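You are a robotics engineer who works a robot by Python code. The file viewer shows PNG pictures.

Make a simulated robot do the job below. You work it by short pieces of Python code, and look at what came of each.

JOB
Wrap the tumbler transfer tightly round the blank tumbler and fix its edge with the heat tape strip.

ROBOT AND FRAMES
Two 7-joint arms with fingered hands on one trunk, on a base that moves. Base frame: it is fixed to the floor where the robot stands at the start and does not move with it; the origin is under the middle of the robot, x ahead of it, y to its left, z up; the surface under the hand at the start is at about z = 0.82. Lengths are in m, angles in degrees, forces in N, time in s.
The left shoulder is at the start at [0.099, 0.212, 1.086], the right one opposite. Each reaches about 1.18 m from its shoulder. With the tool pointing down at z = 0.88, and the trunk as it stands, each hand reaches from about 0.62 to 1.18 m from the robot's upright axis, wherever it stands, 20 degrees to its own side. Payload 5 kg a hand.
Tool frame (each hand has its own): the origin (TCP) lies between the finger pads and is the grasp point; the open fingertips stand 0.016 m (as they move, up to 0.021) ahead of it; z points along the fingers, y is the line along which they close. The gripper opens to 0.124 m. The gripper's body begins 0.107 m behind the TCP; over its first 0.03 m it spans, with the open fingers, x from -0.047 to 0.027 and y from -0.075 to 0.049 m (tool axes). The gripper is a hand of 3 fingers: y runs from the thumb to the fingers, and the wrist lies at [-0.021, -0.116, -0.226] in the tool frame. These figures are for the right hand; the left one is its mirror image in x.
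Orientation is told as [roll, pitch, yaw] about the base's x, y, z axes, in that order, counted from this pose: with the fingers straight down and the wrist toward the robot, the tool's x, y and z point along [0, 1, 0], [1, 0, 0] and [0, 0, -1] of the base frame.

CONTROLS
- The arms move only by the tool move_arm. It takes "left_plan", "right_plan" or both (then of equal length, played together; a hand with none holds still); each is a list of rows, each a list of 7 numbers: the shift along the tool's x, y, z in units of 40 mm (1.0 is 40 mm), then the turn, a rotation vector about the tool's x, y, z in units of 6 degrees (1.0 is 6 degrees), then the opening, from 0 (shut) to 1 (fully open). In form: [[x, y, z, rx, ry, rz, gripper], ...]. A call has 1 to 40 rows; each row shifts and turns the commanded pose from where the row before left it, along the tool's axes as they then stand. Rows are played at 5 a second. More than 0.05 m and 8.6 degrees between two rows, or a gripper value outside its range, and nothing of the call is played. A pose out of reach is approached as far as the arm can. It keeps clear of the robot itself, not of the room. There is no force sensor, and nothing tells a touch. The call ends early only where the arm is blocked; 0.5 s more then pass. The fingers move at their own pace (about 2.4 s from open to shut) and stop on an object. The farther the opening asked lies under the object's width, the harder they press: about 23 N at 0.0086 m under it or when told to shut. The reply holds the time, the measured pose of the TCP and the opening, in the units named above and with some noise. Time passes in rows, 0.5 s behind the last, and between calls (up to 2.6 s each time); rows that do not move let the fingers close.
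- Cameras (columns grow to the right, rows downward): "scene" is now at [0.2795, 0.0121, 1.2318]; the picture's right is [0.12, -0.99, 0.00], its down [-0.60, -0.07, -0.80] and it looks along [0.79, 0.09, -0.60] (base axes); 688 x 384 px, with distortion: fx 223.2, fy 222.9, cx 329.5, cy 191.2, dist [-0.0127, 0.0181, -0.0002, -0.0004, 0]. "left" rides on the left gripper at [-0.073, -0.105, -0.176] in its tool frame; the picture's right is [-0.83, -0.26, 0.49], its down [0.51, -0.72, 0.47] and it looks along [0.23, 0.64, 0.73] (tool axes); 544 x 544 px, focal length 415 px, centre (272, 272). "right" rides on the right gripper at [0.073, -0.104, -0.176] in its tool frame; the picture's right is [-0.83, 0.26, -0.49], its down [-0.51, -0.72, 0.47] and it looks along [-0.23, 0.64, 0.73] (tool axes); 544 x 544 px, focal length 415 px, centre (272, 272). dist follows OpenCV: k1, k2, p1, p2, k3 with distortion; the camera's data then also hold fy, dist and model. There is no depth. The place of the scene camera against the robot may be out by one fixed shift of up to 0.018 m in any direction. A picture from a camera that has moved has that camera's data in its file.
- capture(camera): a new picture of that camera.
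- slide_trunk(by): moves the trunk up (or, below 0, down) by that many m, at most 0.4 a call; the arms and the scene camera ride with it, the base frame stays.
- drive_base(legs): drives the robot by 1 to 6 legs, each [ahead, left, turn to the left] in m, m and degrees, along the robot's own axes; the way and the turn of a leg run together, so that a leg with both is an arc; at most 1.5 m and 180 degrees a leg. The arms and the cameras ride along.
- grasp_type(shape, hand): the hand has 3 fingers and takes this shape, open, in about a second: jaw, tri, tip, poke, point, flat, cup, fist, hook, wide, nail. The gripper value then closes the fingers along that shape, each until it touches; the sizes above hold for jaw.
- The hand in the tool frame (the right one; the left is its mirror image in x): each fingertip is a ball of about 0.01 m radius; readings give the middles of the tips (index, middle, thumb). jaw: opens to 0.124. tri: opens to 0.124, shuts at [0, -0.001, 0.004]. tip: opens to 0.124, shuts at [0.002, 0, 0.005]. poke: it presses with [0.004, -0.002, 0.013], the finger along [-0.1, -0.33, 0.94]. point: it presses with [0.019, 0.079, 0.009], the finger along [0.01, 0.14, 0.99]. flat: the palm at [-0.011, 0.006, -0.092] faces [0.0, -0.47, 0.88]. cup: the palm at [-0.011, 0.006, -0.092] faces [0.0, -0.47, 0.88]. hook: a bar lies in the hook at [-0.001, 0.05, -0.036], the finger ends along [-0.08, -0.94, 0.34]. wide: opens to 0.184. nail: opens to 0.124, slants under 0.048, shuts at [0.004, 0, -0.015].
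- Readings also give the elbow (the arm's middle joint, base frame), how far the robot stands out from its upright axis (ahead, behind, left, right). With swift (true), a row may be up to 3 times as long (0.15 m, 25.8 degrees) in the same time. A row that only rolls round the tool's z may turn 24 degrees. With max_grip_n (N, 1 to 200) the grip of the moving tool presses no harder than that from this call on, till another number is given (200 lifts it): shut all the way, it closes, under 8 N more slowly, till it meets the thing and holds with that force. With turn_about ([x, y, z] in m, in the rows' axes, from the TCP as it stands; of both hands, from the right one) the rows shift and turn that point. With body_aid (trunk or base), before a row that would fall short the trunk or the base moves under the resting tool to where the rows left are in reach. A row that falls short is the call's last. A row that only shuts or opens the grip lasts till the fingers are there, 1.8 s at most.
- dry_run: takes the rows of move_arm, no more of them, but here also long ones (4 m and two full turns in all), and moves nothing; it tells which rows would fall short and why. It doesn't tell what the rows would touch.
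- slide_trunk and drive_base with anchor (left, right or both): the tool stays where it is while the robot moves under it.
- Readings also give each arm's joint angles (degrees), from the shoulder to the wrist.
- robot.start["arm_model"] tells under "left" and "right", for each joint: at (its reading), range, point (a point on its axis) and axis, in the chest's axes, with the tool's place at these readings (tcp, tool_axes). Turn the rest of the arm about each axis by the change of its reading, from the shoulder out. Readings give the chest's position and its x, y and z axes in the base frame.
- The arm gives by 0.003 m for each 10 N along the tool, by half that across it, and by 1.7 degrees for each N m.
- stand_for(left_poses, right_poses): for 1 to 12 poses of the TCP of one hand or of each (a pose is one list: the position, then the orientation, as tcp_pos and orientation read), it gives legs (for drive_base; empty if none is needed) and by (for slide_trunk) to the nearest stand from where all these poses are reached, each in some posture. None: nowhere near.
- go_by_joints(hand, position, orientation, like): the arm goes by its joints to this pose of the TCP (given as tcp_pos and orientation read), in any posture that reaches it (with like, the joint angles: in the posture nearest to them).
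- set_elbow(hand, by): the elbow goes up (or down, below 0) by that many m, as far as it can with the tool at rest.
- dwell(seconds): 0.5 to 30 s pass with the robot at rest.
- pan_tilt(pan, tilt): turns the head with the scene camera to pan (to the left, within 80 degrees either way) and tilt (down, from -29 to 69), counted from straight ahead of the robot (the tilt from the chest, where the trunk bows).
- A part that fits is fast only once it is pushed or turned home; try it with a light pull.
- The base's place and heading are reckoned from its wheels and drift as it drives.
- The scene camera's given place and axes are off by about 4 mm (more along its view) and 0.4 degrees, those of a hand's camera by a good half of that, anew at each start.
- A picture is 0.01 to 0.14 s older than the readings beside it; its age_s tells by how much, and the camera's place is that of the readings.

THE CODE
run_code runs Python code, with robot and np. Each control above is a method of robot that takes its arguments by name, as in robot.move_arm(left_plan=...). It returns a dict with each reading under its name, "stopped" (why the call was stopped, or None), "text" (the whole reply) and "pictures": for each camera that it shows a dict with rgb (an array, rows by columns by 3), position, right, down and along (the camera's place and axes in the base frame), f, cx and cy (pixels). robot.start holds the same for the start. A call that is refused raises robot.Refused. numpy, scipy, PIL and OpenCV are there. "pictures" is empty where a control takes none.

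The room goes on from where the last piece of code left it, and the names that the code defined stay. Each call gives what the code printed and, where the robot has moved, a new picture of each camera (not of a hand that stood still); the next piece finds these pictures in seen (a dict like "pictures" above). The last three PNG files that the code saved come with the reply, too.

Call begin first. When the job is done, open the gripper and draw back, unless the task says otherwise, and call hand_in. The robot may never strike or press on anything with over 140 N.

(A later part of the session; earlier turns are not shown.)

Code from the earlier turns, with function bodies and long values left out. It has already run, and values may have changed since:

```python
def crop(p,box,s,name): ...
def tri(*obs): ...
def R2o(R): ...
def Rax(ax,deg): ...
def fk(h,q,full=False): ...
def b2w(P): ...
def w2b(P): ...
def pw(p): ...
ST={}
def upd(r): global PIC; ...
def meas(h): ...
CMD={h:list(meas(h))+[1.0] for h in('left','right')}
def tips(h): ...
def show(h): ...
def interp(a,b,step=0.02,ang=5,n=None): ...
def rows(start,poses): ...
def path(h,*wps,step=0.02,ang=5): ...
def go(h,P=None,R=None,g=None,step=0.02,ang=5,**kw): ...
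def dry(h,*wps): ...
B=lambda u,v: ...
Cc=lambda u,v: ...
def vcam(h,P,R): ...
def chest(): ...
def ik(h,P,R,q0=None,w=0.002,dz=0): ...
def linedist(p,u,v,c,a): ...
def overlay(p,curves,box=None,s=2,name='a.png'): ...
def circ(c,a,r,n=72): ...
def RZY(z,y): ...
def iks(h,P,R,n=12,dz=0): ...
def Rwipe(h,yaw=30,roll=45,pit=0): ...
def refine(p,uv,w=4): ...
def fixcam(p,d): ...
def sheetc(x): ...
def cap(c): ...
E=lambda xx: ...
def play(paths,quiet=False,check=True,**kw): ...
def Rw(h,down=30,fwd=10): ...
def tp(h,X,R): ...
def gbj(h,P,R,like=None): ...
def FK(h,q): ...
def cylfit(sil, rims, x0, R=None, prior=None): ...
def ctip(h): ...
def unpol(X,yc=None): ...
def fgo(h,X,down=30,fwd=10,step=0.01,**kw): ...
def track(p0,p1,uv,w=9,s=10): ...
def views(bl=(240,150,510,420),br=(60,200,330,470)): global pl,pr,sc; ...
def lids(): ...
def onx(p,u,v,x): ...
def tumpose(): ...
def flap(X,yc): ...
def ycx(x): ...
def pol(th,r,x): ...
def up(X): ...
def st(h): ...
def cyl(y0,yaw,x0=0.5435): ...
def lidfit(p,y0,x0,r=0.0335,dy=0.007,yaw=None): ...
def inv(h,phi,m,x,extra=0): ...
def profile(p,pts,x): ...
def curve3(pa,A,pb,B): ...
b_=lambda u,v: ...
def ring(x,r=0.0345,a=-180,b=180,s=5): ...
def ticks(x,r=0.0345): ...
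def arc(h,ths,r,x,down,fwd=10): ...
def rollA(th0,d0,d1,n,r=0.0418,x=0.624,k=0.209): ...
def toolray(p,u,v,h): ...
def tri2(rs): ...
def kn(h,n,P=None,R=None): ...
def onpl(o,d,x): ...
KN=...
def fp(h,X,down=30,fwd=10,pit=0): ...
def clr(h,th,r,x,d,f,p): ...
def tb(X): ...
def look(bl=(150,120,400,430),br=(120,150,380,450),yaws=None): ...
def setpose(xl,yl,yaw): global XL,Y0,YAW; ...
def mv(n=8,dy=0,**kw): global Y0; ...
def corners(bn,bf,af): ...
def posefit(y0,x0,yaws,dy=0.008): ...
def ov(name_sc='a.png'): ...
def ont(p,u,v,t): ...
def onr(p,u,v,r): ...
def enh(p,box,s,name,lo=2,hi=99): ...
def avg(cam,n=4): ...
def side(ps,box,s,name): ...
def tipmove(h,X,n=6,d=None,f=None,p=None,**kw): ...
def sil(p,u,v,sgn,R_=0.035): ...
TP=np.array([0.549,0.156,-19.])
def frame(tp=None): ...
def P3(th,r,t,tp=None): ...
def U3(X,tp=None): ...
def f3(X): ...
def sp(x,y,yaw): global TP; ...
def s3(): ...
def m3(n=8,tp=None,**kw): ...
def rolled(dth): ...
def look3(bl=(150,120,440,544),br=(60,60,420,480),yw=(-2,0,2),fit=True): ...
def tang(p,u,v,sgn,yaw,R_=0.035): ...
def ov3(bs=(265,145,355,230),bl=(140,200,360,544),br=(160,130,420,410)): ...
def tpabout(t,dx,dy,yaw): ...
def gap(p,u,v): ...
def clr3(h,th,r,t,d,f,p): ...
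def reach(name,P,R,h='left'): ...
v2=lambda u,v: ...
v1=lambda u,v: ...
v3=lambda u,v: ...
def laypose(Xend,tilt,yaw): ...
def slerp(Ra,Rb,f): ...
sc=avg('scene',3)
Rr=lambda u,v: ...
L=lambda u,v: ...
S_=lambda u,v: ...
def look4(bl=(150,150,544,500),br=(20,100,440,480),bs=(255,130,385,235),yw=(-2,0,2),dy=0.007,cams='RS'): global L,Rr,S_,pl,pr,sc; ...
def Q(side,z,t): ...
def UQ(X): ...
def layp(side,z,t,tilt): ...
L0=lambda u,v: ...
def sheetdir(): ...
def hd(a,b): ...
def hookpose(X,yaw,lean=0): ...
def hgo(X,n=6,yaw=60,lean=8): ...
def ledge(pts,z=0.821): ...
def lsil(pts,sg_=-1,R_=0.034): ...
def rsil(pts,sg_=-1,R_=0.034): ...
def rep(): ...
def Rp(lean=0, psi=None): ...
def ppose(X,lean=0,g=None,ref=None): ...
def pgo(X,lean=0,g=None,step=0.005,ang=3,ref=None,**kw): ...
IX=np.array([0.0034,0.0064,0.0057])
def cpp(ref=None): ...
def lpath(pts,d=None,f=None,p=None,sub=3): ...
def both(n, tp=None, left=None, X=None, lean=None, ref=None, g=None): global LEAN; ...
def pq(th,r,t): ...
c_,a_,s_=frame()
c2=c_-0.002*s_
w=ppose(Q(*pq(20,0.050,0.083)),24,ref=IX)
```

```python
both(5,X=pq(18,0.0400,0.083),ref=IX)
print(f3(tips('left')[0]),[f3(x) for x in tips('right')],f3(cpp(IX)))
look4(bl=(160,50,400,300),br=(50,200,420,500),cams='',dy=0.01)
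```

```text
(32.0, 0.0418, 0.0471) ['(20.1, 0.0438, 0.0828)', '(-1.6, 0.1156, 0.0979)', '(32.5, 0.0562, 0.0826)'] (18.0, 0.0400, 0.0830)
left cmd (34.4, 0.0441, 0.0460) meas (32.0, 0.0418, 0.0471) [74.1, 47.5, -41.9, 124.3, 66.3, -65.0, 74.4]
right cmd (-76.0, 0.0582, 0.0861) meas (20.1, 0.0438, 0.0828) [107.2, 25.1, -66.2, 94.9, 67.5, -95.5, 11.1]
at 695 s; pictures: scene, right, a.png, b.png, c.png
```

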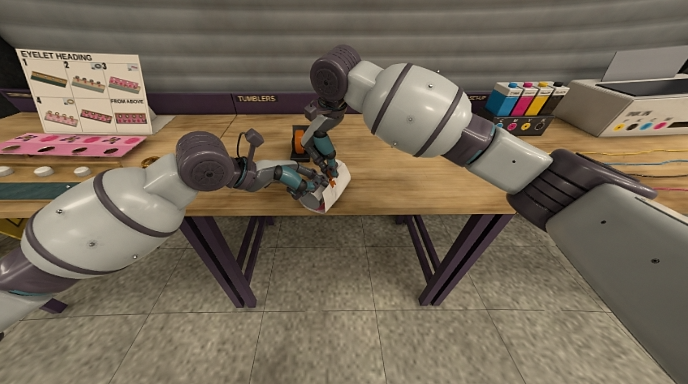

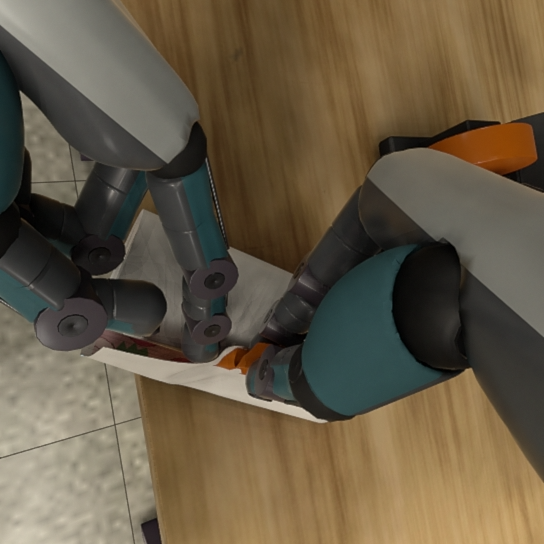

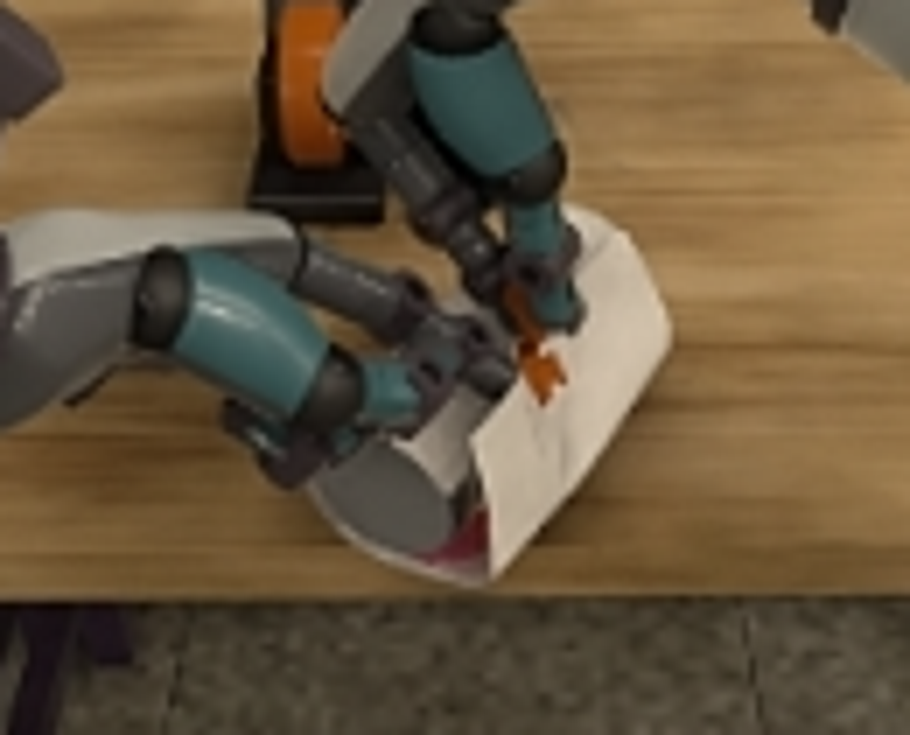

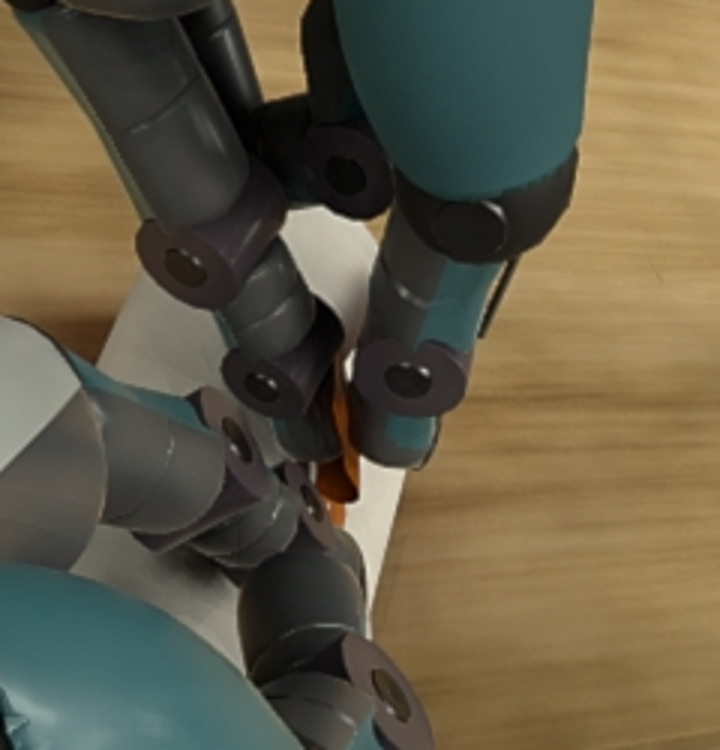

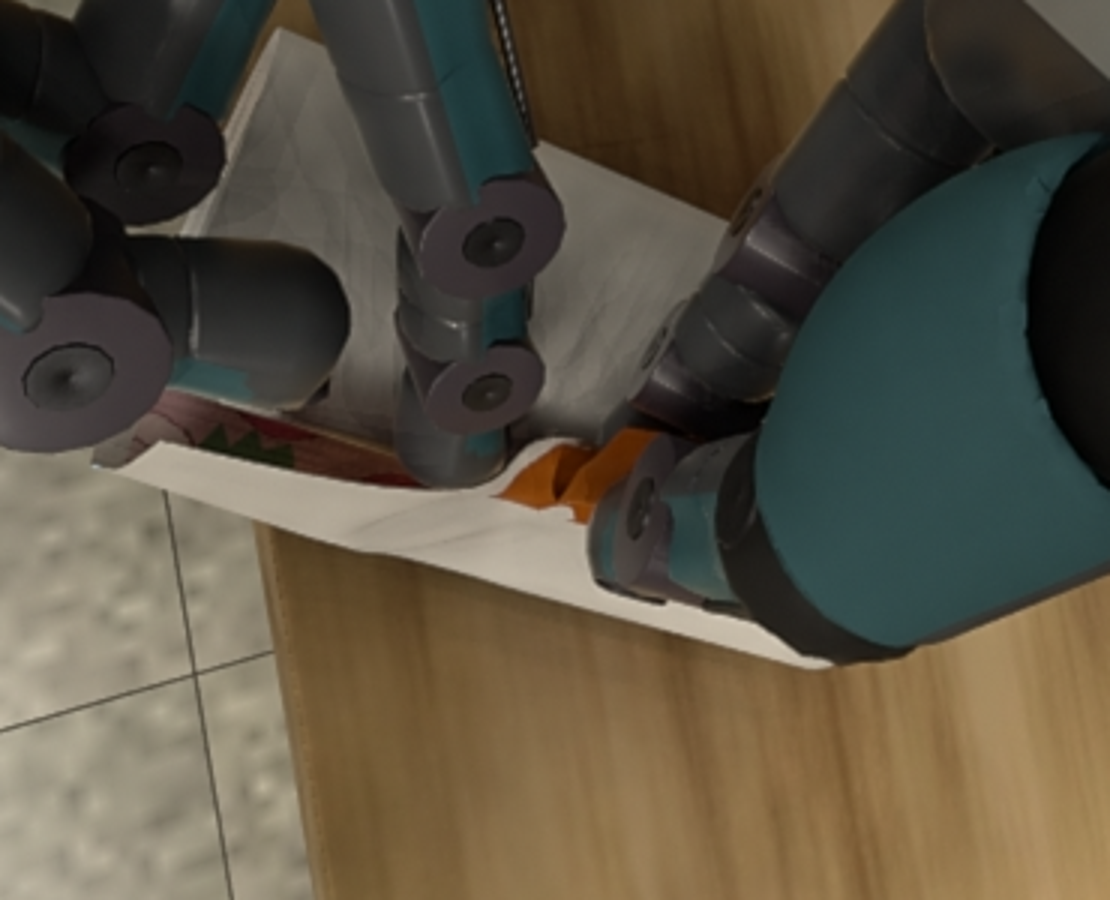

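```python
both(2,left=(27,0.0485,0.047))
both(6,left=(-18,0.0485,0.052))
both(3,left=(-18,0.0420,0.052))
print(f3(tips('left')[0]),[f3(x) for x in tips('right')],f3(cpp(IX)))
look4(bl=(160,50,440,380),br=(50,180,420,500),cams='S',dy=0.01)
```

```text
(-20.1, 0.0456, 0.0543) ['(20.7, 0.0419, 0.0851)', '(-1.8, 0.1151, 0.0980)', '(32.8, 0.0547, 0.0846)'] (18.0, 0.0400, 0.0830)
left cmd (-18.0, 0.0420, 0.0520) meas (-20.1, 0.0456, 0.0543) [74.5, 49.9, -40.5, 121.3, 70.5, -63.4, 69.7]
right cmd (-76.0, 0.0582, 0.0861) meas (20.7, 0.0419, 0.0851) [107.2, 25.0, -66.3, 94.8, 67.4, -95.4, 11.0]
S was [  0.579    0.1338 -25.3   ] now (0.104, 0.584, 0.1402, -23.3)
at 699 s; pictures: scene, left, a.png, b.png, c.png
```

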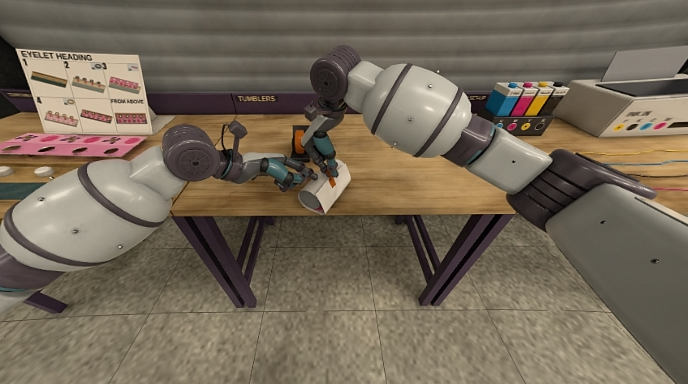

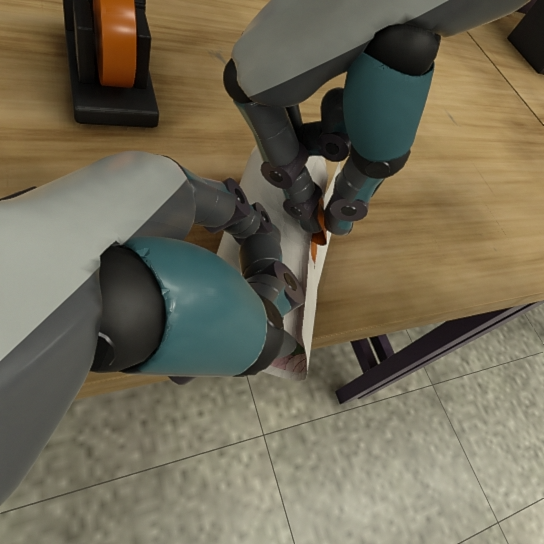

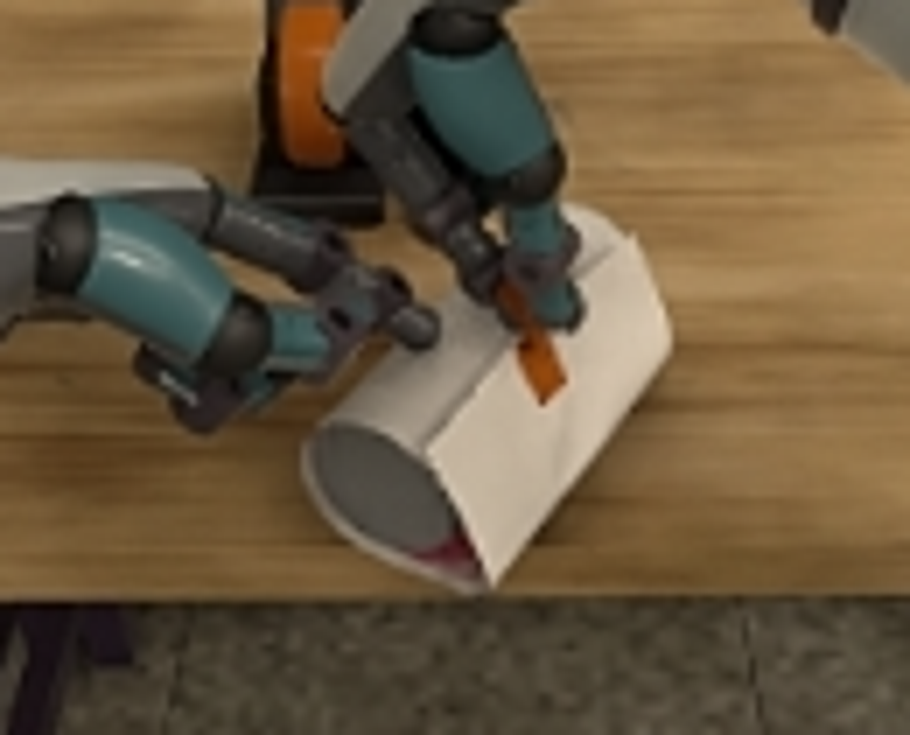

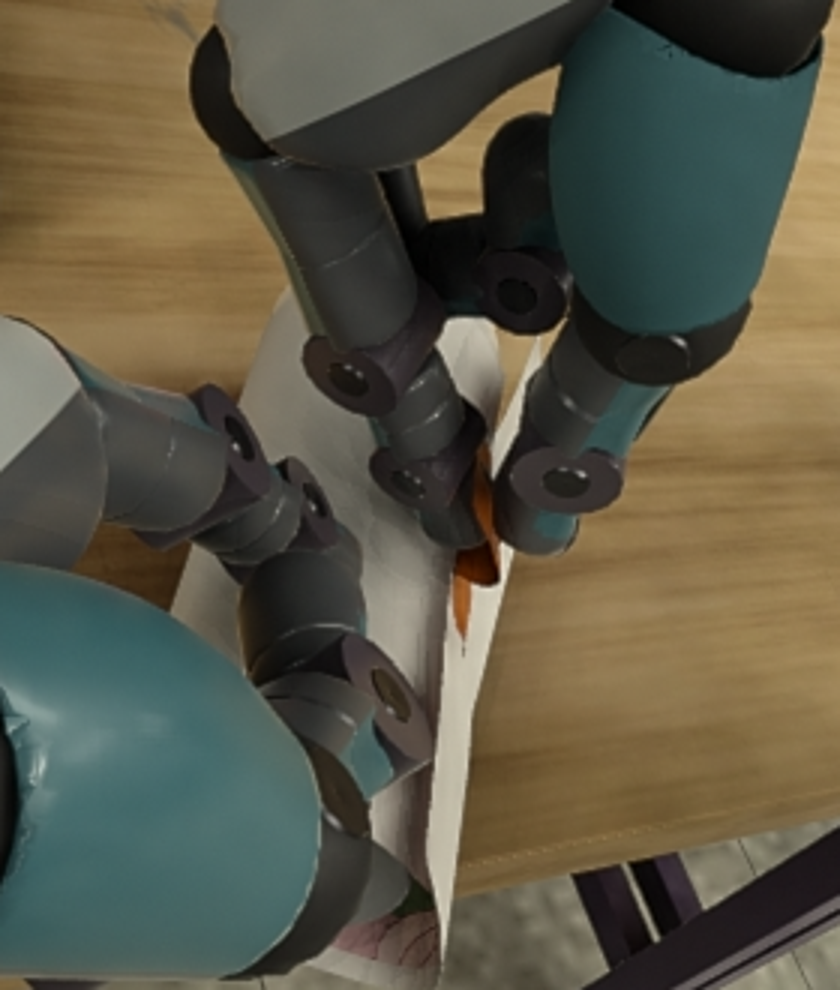

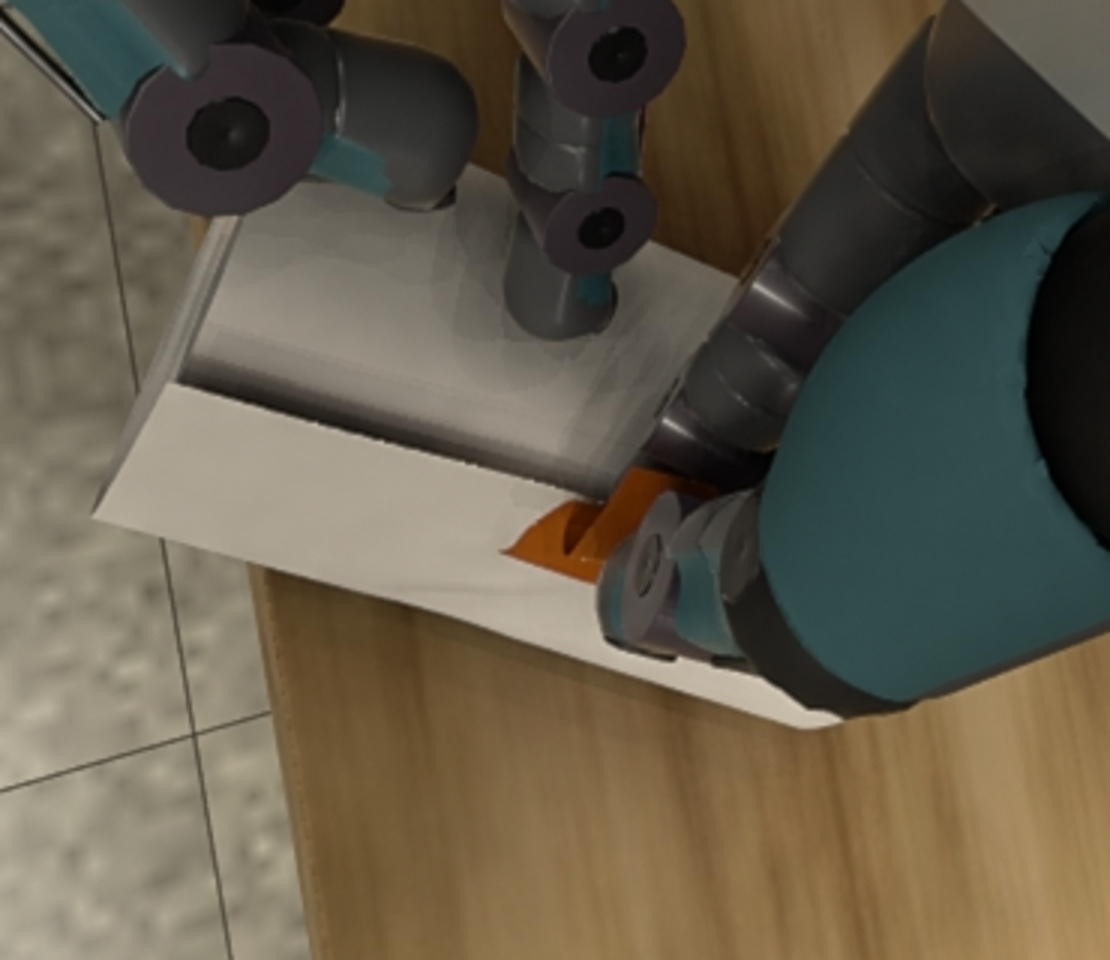

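```python
c_,a_,s_=frame();c2=c_-0.005*s_;sp(c2[0],c2[1],-25.0)
print(f3(tips('left')[0]),f3(ctip('left')),f3(tips('right')[0]))
both(4,X=pq(20,0.053,0.083),ref=IX,lean=20)
s1=avg('scene',1)
u=U3(ctip('left'))
both(12,tp=rolled(21),left=(u[0]+21,0.0408,0.052),X=pq(20,0.051,0.083),ref=IX,lean=16)
print(TP,f3(tips('left')[0]),[f3(x) for x in tips('right')])
look4(bl=(160,50,440,380),br=(50,180,420,500),cams='S',dy=0.012)
```

```text
(-13.6, 0.0440, 0.0544) (-10.9, 0.0407, 0.0520) (27.3, 0.0441, 0.0850)
[  0.5744   0.1238 -25.    ] (6.4, 0.0442, 0.0542) ['(23.3, 0.0552, 0.0827)', '(5.5, 0.1268, 0.0983)', '(34.9, 0.0670, 0.0828)']
left cmd (10.1, 0.0408, 0.0520) meas (6.4, 0.0442, 0.0542) [74.8, 47.5, -41.7, 123.3, 66.9, -64.6, 73.4]
right cmd (-58.0, 0.0637, 0.0861) meas (23.3, 0.0552, 0.0827) [104.2, 30.0, -62.2, 100.4, 68.1, -90.3, 10.7]
S was [  0.5744   0.1238 -25.    ] now (0.076, 0.5699, 0.1154, -23.0)
at 703 s; pictures: scene, right, left, a.png, b.png, c.png
```

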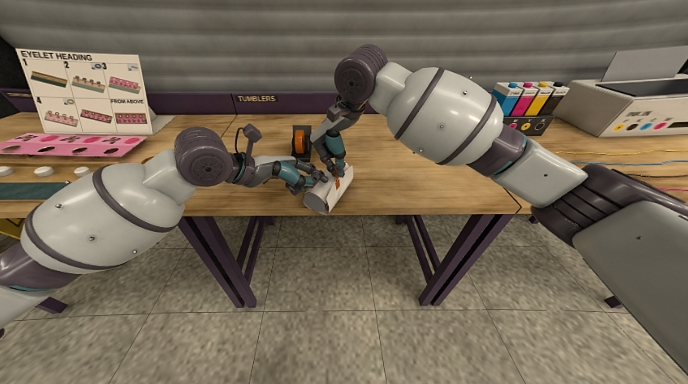

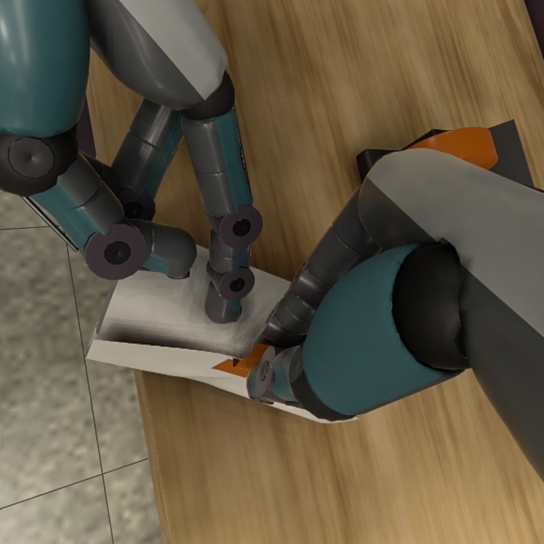

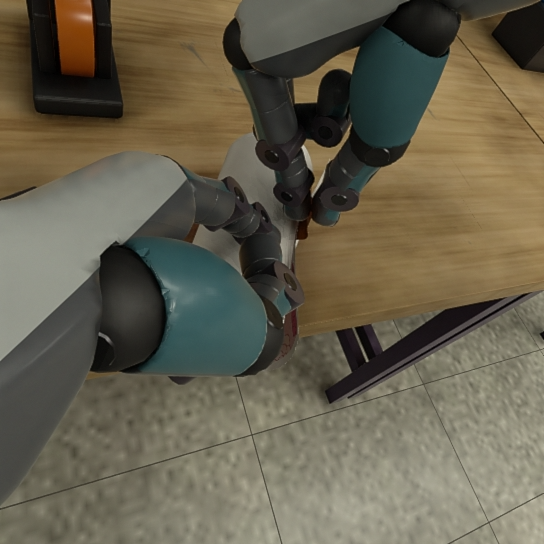

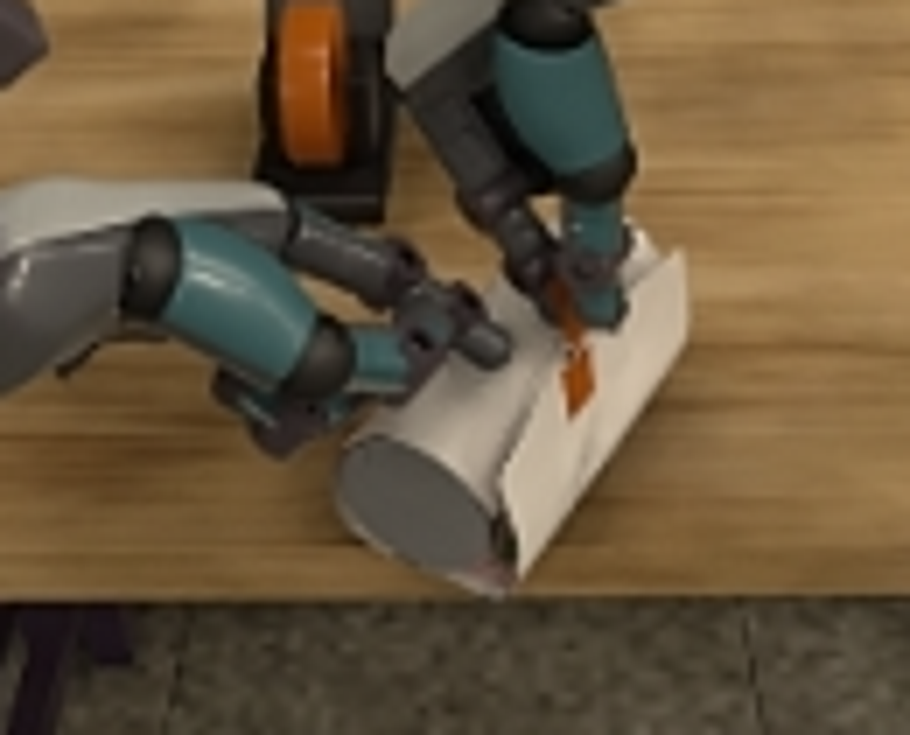

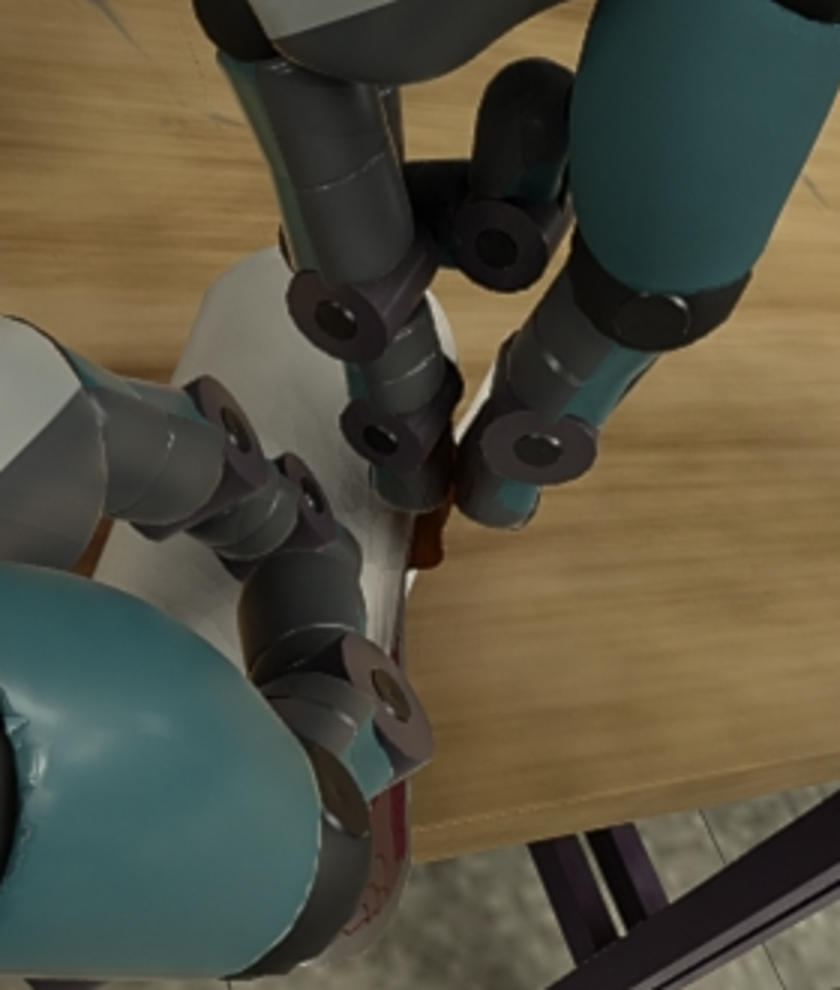

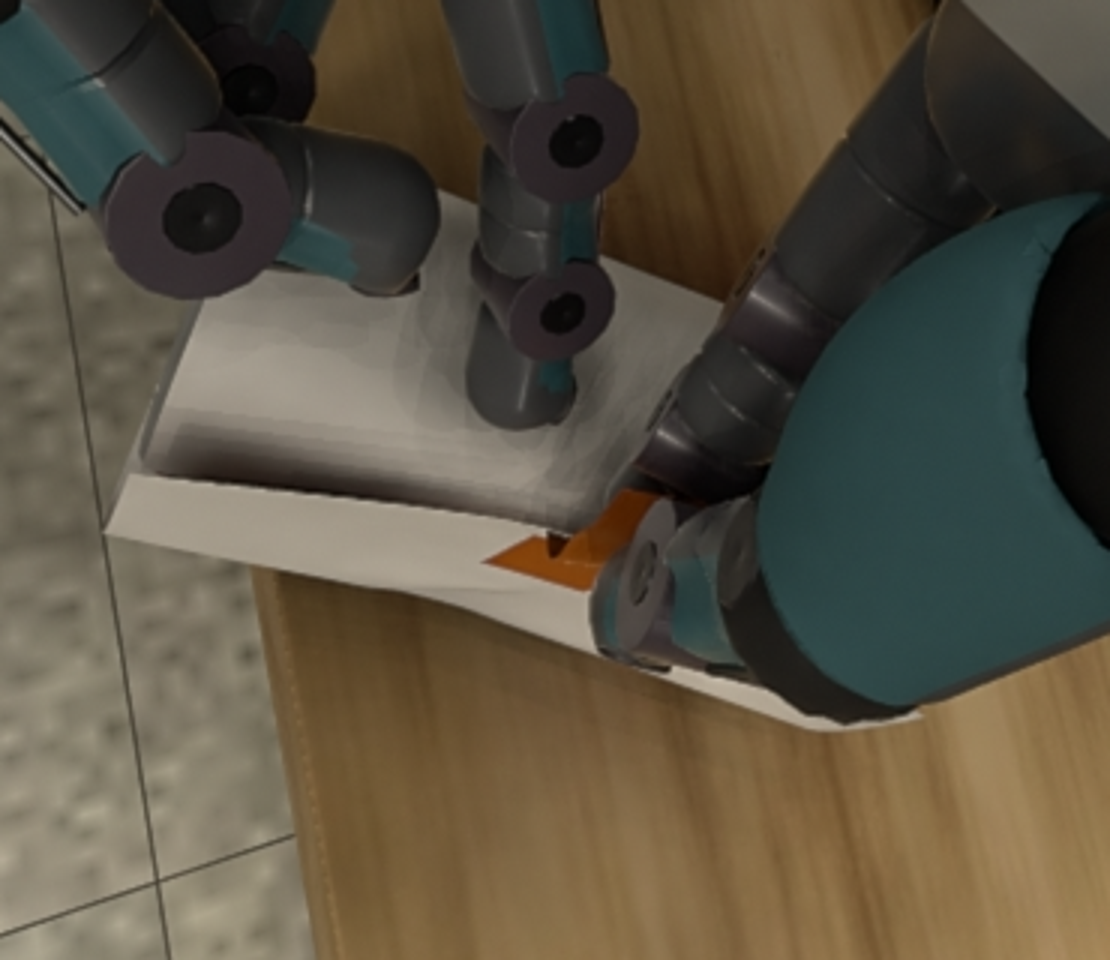

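```python
both(8,X=pq(18,0.066,0.083),ref=IX,lean=16)
print(TP,f3(tips('left')[0]),[f3(x) for x in tips('right')])
look4(bl=(160,50,440,380),br=(50,180,420,500),cams='S',dy=0.012)
```

```text
[  0.5744   0.1238 -25.    ] (5.6, 0.0437, 0.0551) ['(20.2, 0.0705, 0.0825)', '(6.0, 0.1424, 0.0981)', '(30.1, 0.0814, 0.0826)']
left cmd (10.1, 0.0408, 0.0520) meas (5.6, 0.0437, 0.0551) [74.8, 47.5, -41.7, 123.4, 66.8, -64.4, 73.3]
right cmd (-46.4, 0.0705, 0.0861) meas (20.2, 0.0705, 0.0825) [105.1, 30.0, -61.5, 100.5, 69.0, -91.3, 10.8]
S was [  0.5744   0.1238 -25.    ] now (0.086, 0.5749, 0.1222, -23.0)
at 706 s; pictures: scene, right, left, a.png, b.png, c.png
```

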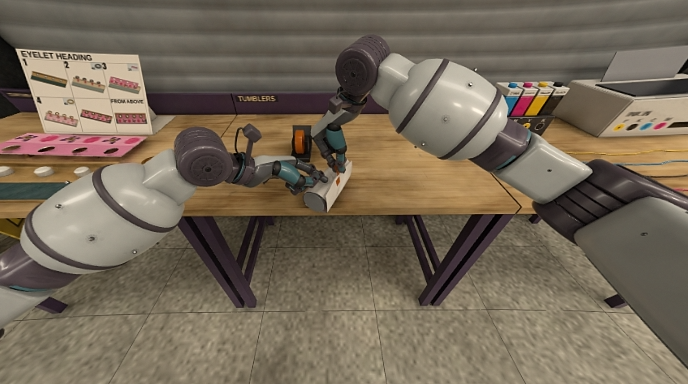

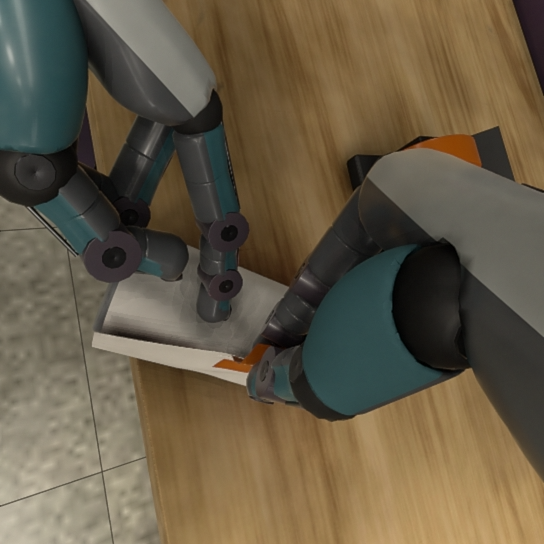

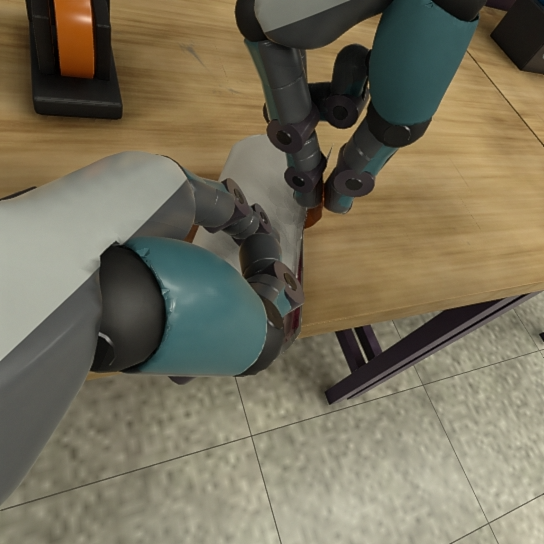

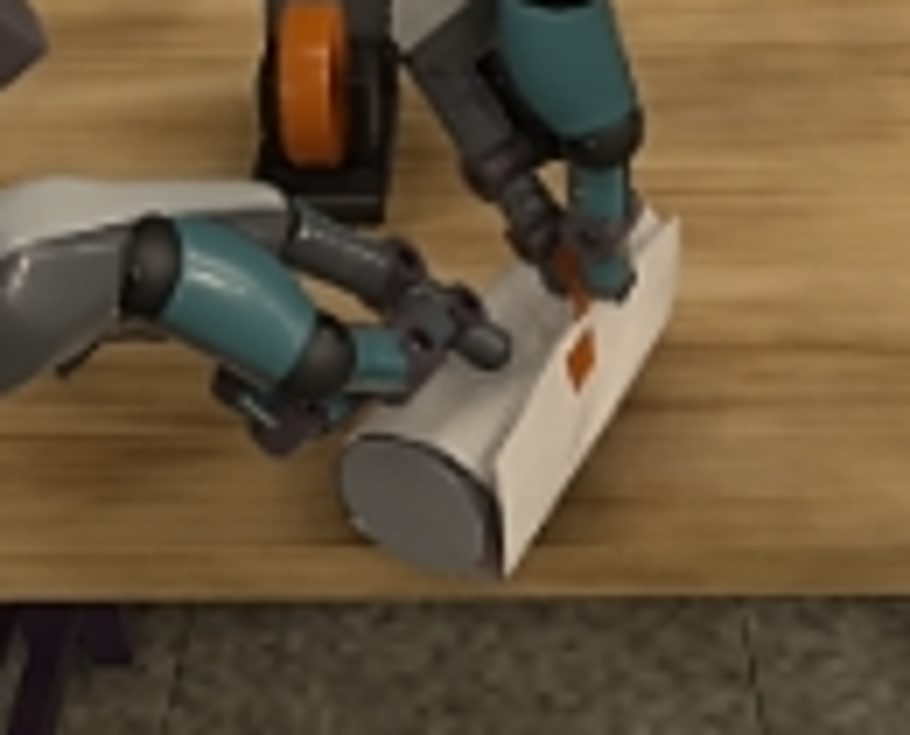

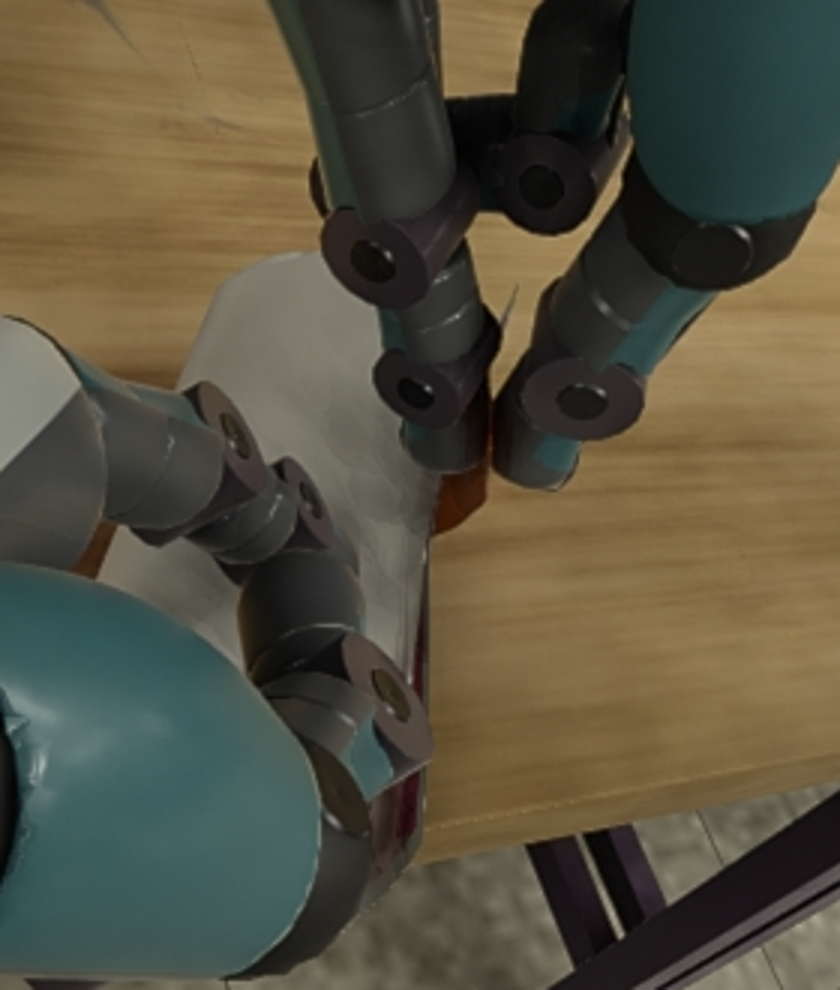

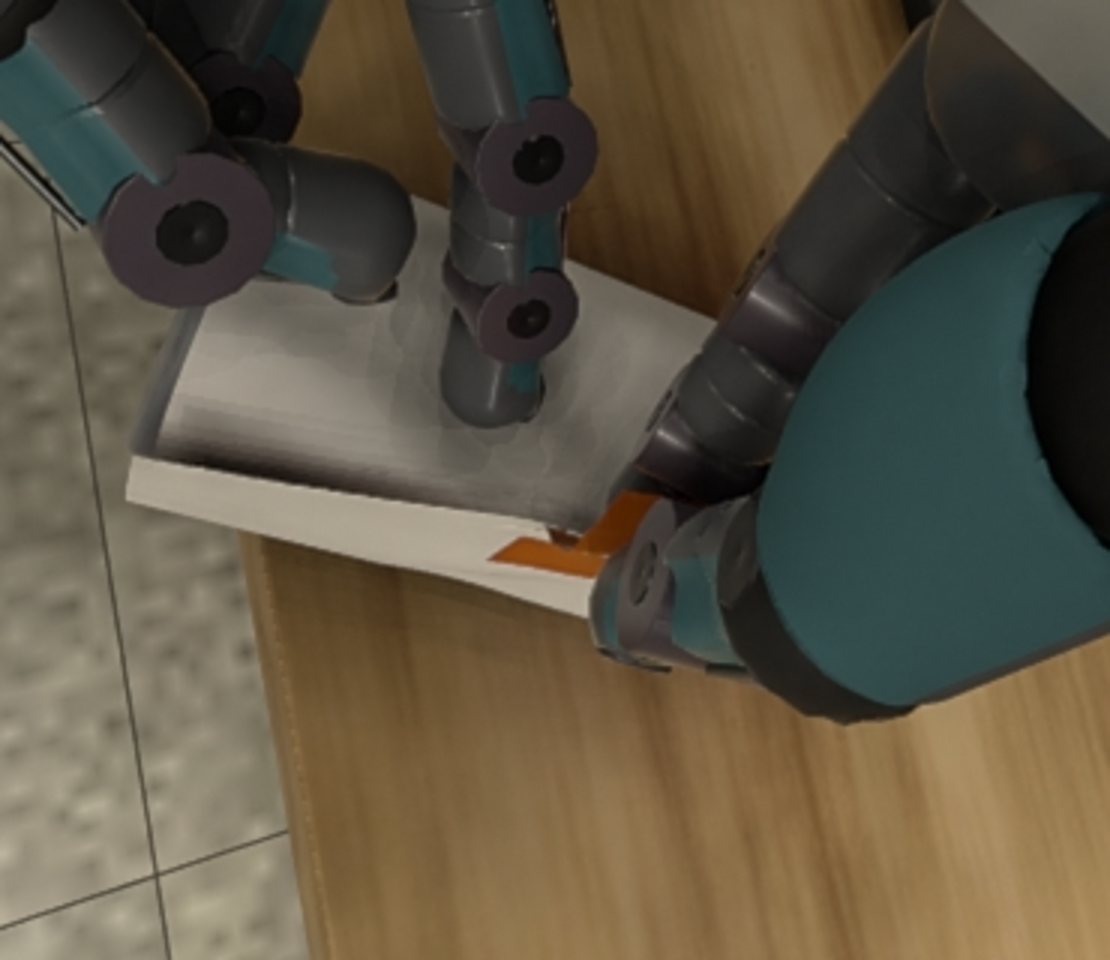

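```python
print(ST['right_fingertips'],UQ(meas('right')[0]),UQ(CMD['right'][0]))
for nm,obs in [('B near',[Rr(133,456),S_(497,463)]),('B far',[L(516,285),S_(676,215)]),('crease near',[Rr(126,500),S_(506,575)]),('tape end',[Rr(488,561),S_(579,392)])]:
    X,e=tri(*obs);print(nm,UQ(X),f3(X),e)
print('R left sil',rsil([(420,198),(712,320)],-1,0.0347))
print('L left sil',lsil([(180,380),(213,295)],-1,0.0347))
print('A near edge',[f3(onr(*Rr(u,v),0.035)) for u,v in [(203,310),(175,385),(157,450)]],'lid',[f3(onr(*Rr(u,v),0.033)) for u,v in [(178,315),(150,385),(131,450)]])
crop(sc,(295,165,365,220),14,'a.png')
```

```text
[[0.0039, 0.0048, 0.0048], [-0.0139, -0.0031, -0.0704], [-0.0006, -0.0116, 0.0054]] (side 0.0284 z 0.9271 t 0.0850) (side 0.0256 z 0.9250 t 0.0846)
B near (side 0.0345 z 0.8965 t -0.0014) (39.6, 0.0542, -0.0014) [0.0, 0.0]
B far (side 0.0436 z 0.9087 t 0.1586) (38.9, 0.0694, 0.1586) [0.0018, 0.0018]
crease near (side 0.0365 z 0.8338 t 0.0028) (119.9, 0.0421, 0.0028) [0.0006, 0.0006]
tape end (side 0.0368 z 0.8747 t 0.0704) (61.6, 0.0419, 0.0704) [0.0, 0.0]
R left sil (-29.4, '(side -0.0033 z 0.8548 t 0.0403)', '(side 0.0026 z 0.8548 t 0.1157)')
L left sil (-29.4, '(side 0.0040 z 0.8548 t 0.1478)', '(side 0.0070 z 0.8548 t 0.1862)')
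A near edge ['(9.8, 0.0350, 0.0028)', '(33.6, 0.0350, 0.0024)', '(59.0, 0.0350, 0.0034)'] lid ['(13.2, 0.0330, -0.0009)', '(37.3, 0.0330, -0.0015)', '(67.4, 0.0330, -0.0006)']
at 706 s; pictures: a.png
```

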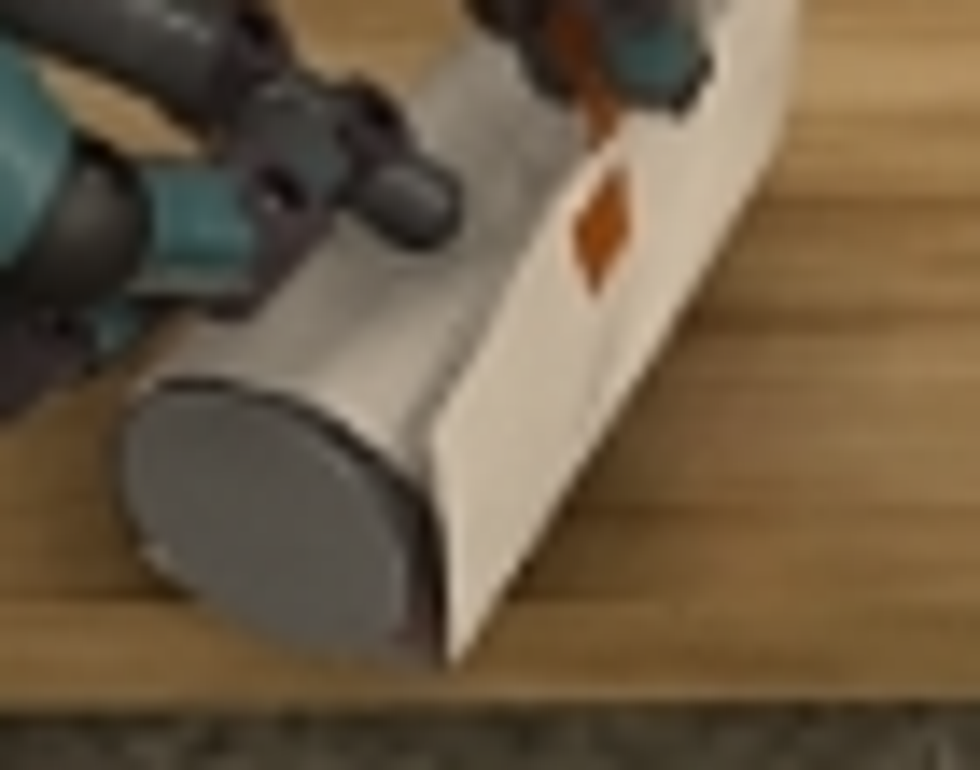

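```python
c_,a_,s_=frame();c2=c_-0.0045*s_;TPo=TP.copy()
Rr0=CMD['right'][1].copy()
sp(c2[0],c2[1],-28.8);print(TP,f3(tips('left')[0]),f3(ctip('left')),UQ(cpp()))
both(7,X=(0.006,0.911,0.084),lean=12)
print(f3(tips('left')[0]),[UQ(x) for x in tips('right')])
look4(bl=(160,50,440,380),br=(50,180,420,500),cams='',dy=0.012)
```

```text
[  0.5763   0.1279 -28.8   ] (6.7, 0.0438, 0.0555) (11.5, 0.0410, 0.0527) (side 0.0277 z 0.9203 t 0.0846)
(6.5, 0.0438, 0.0553) ['(side 0.0001 z 0.9110 t 0.0858)', '(side -0.0037 z 0.9871 t 0.1011)', '(side 0.0169 z 0.9140 t 0.0859)']
left cmd (11.5, 0.0410, 0.0527) meas (6.5, 0.0438, 0.0553) [74.8, 47.5, -41.7, 123.5, 66.8, -64.5, 73.4]
right cmd (-59.0, 0.0872, 0.0875) meas (0.1, 0.0562, 0.0858) [103.7, 29.6, -61.5, 100.9, 65.7, -87.4, 15.2]
at 708 s; pictures: scene, right, a.png, b.png, c.png
```

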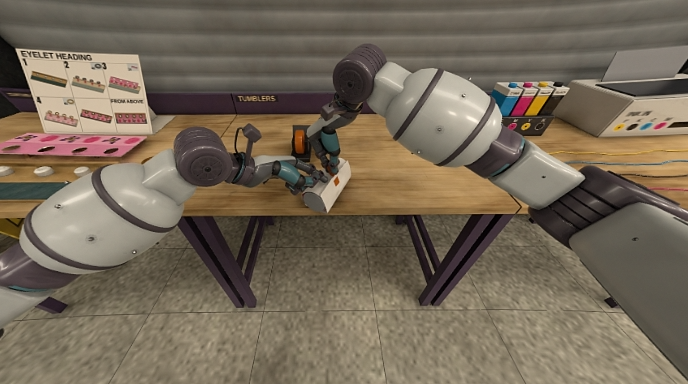

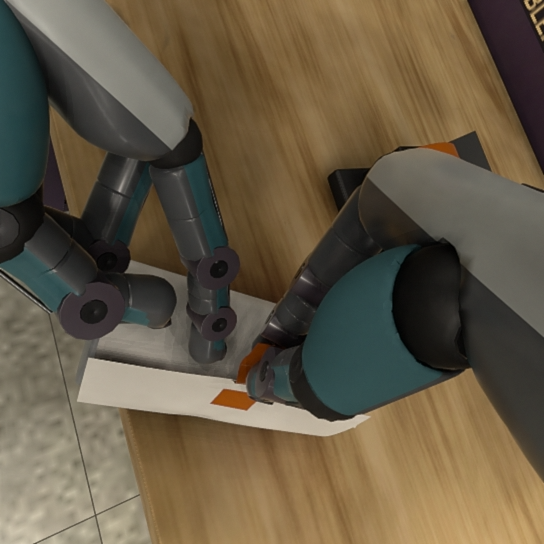

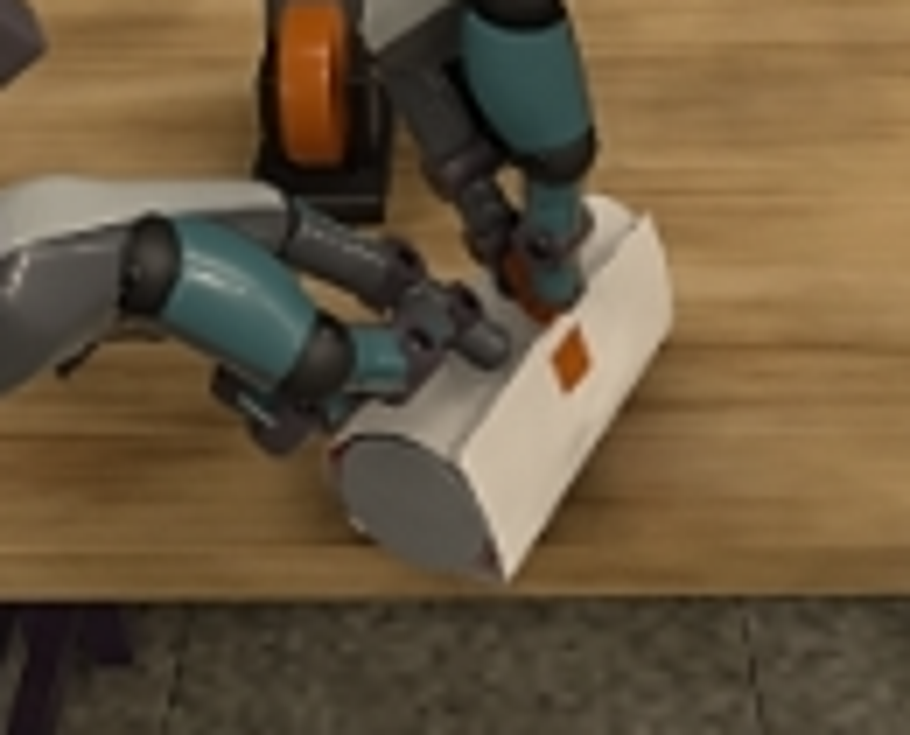

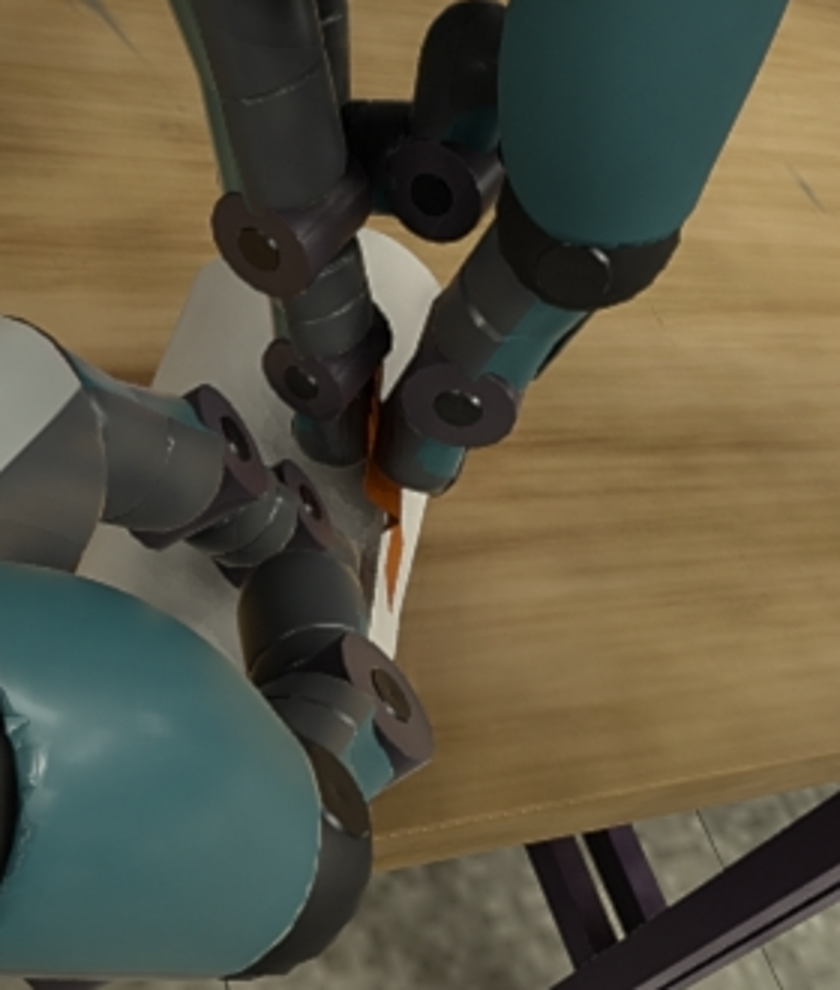

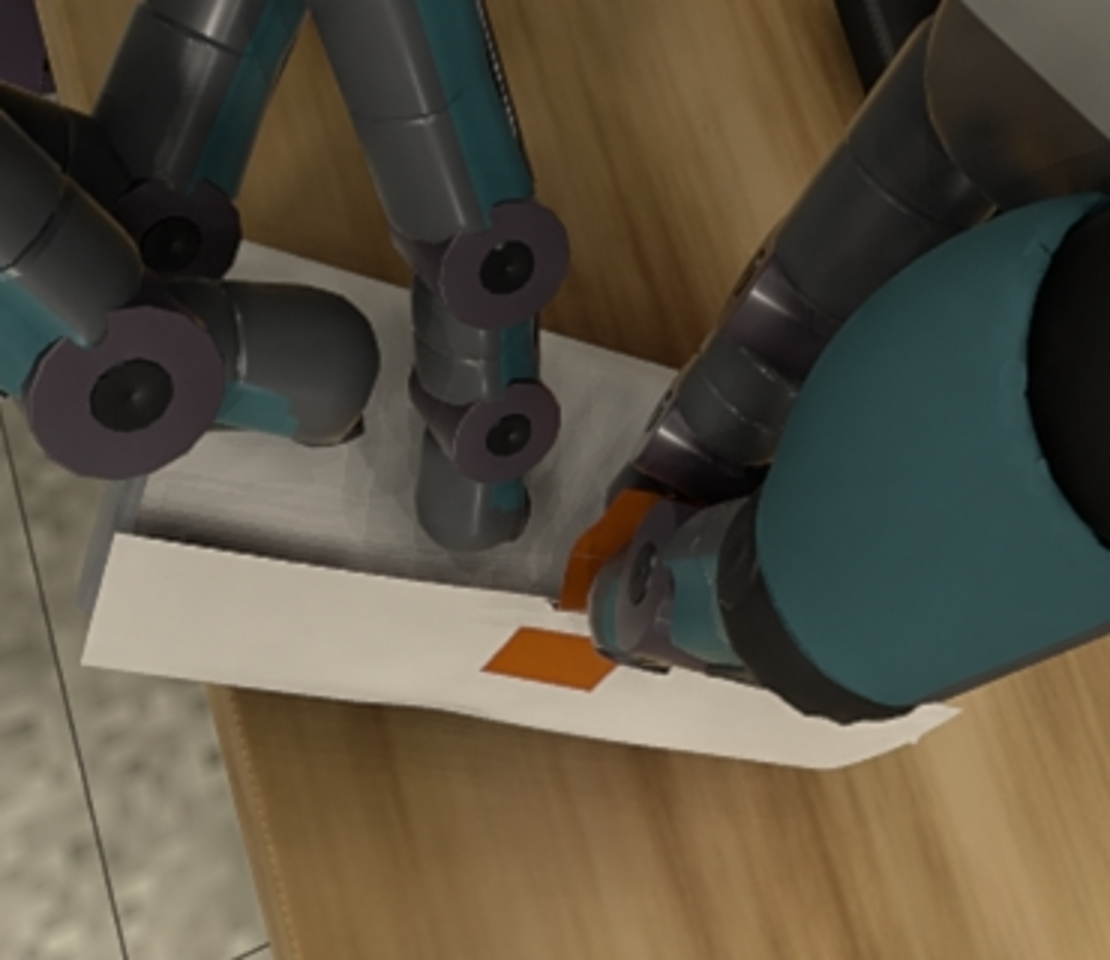

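```python
import inspect
bl=(160,50,440,380); br=(50,180,420,500)
look4(bl,br)
```

```text
left cmd (11.5, 0.0410, 0.0527) meas (6.5, 0.0438, 0.0553) [74.8, 47.5, -41.7, 123.5, 66.8, -64.5, 73.4]
right cmd (-59.0, 0.0872, 0.0875) meas (0.1, 0.0562, 0.0858) [103.7, 29.6, -61.5, 100.9, 65.7, -87.4, 15.2]
R was [  0.5763   0.1279 -28.8   ] now (0.099, 0.5718, 0.1349, -28.8)
S was [  0.5763   0.1279 -28.8   ] now (0.068, 0.5718, 0.1233, -26.8)
at 708 s; pictures: a.png, b.png, c.png
```

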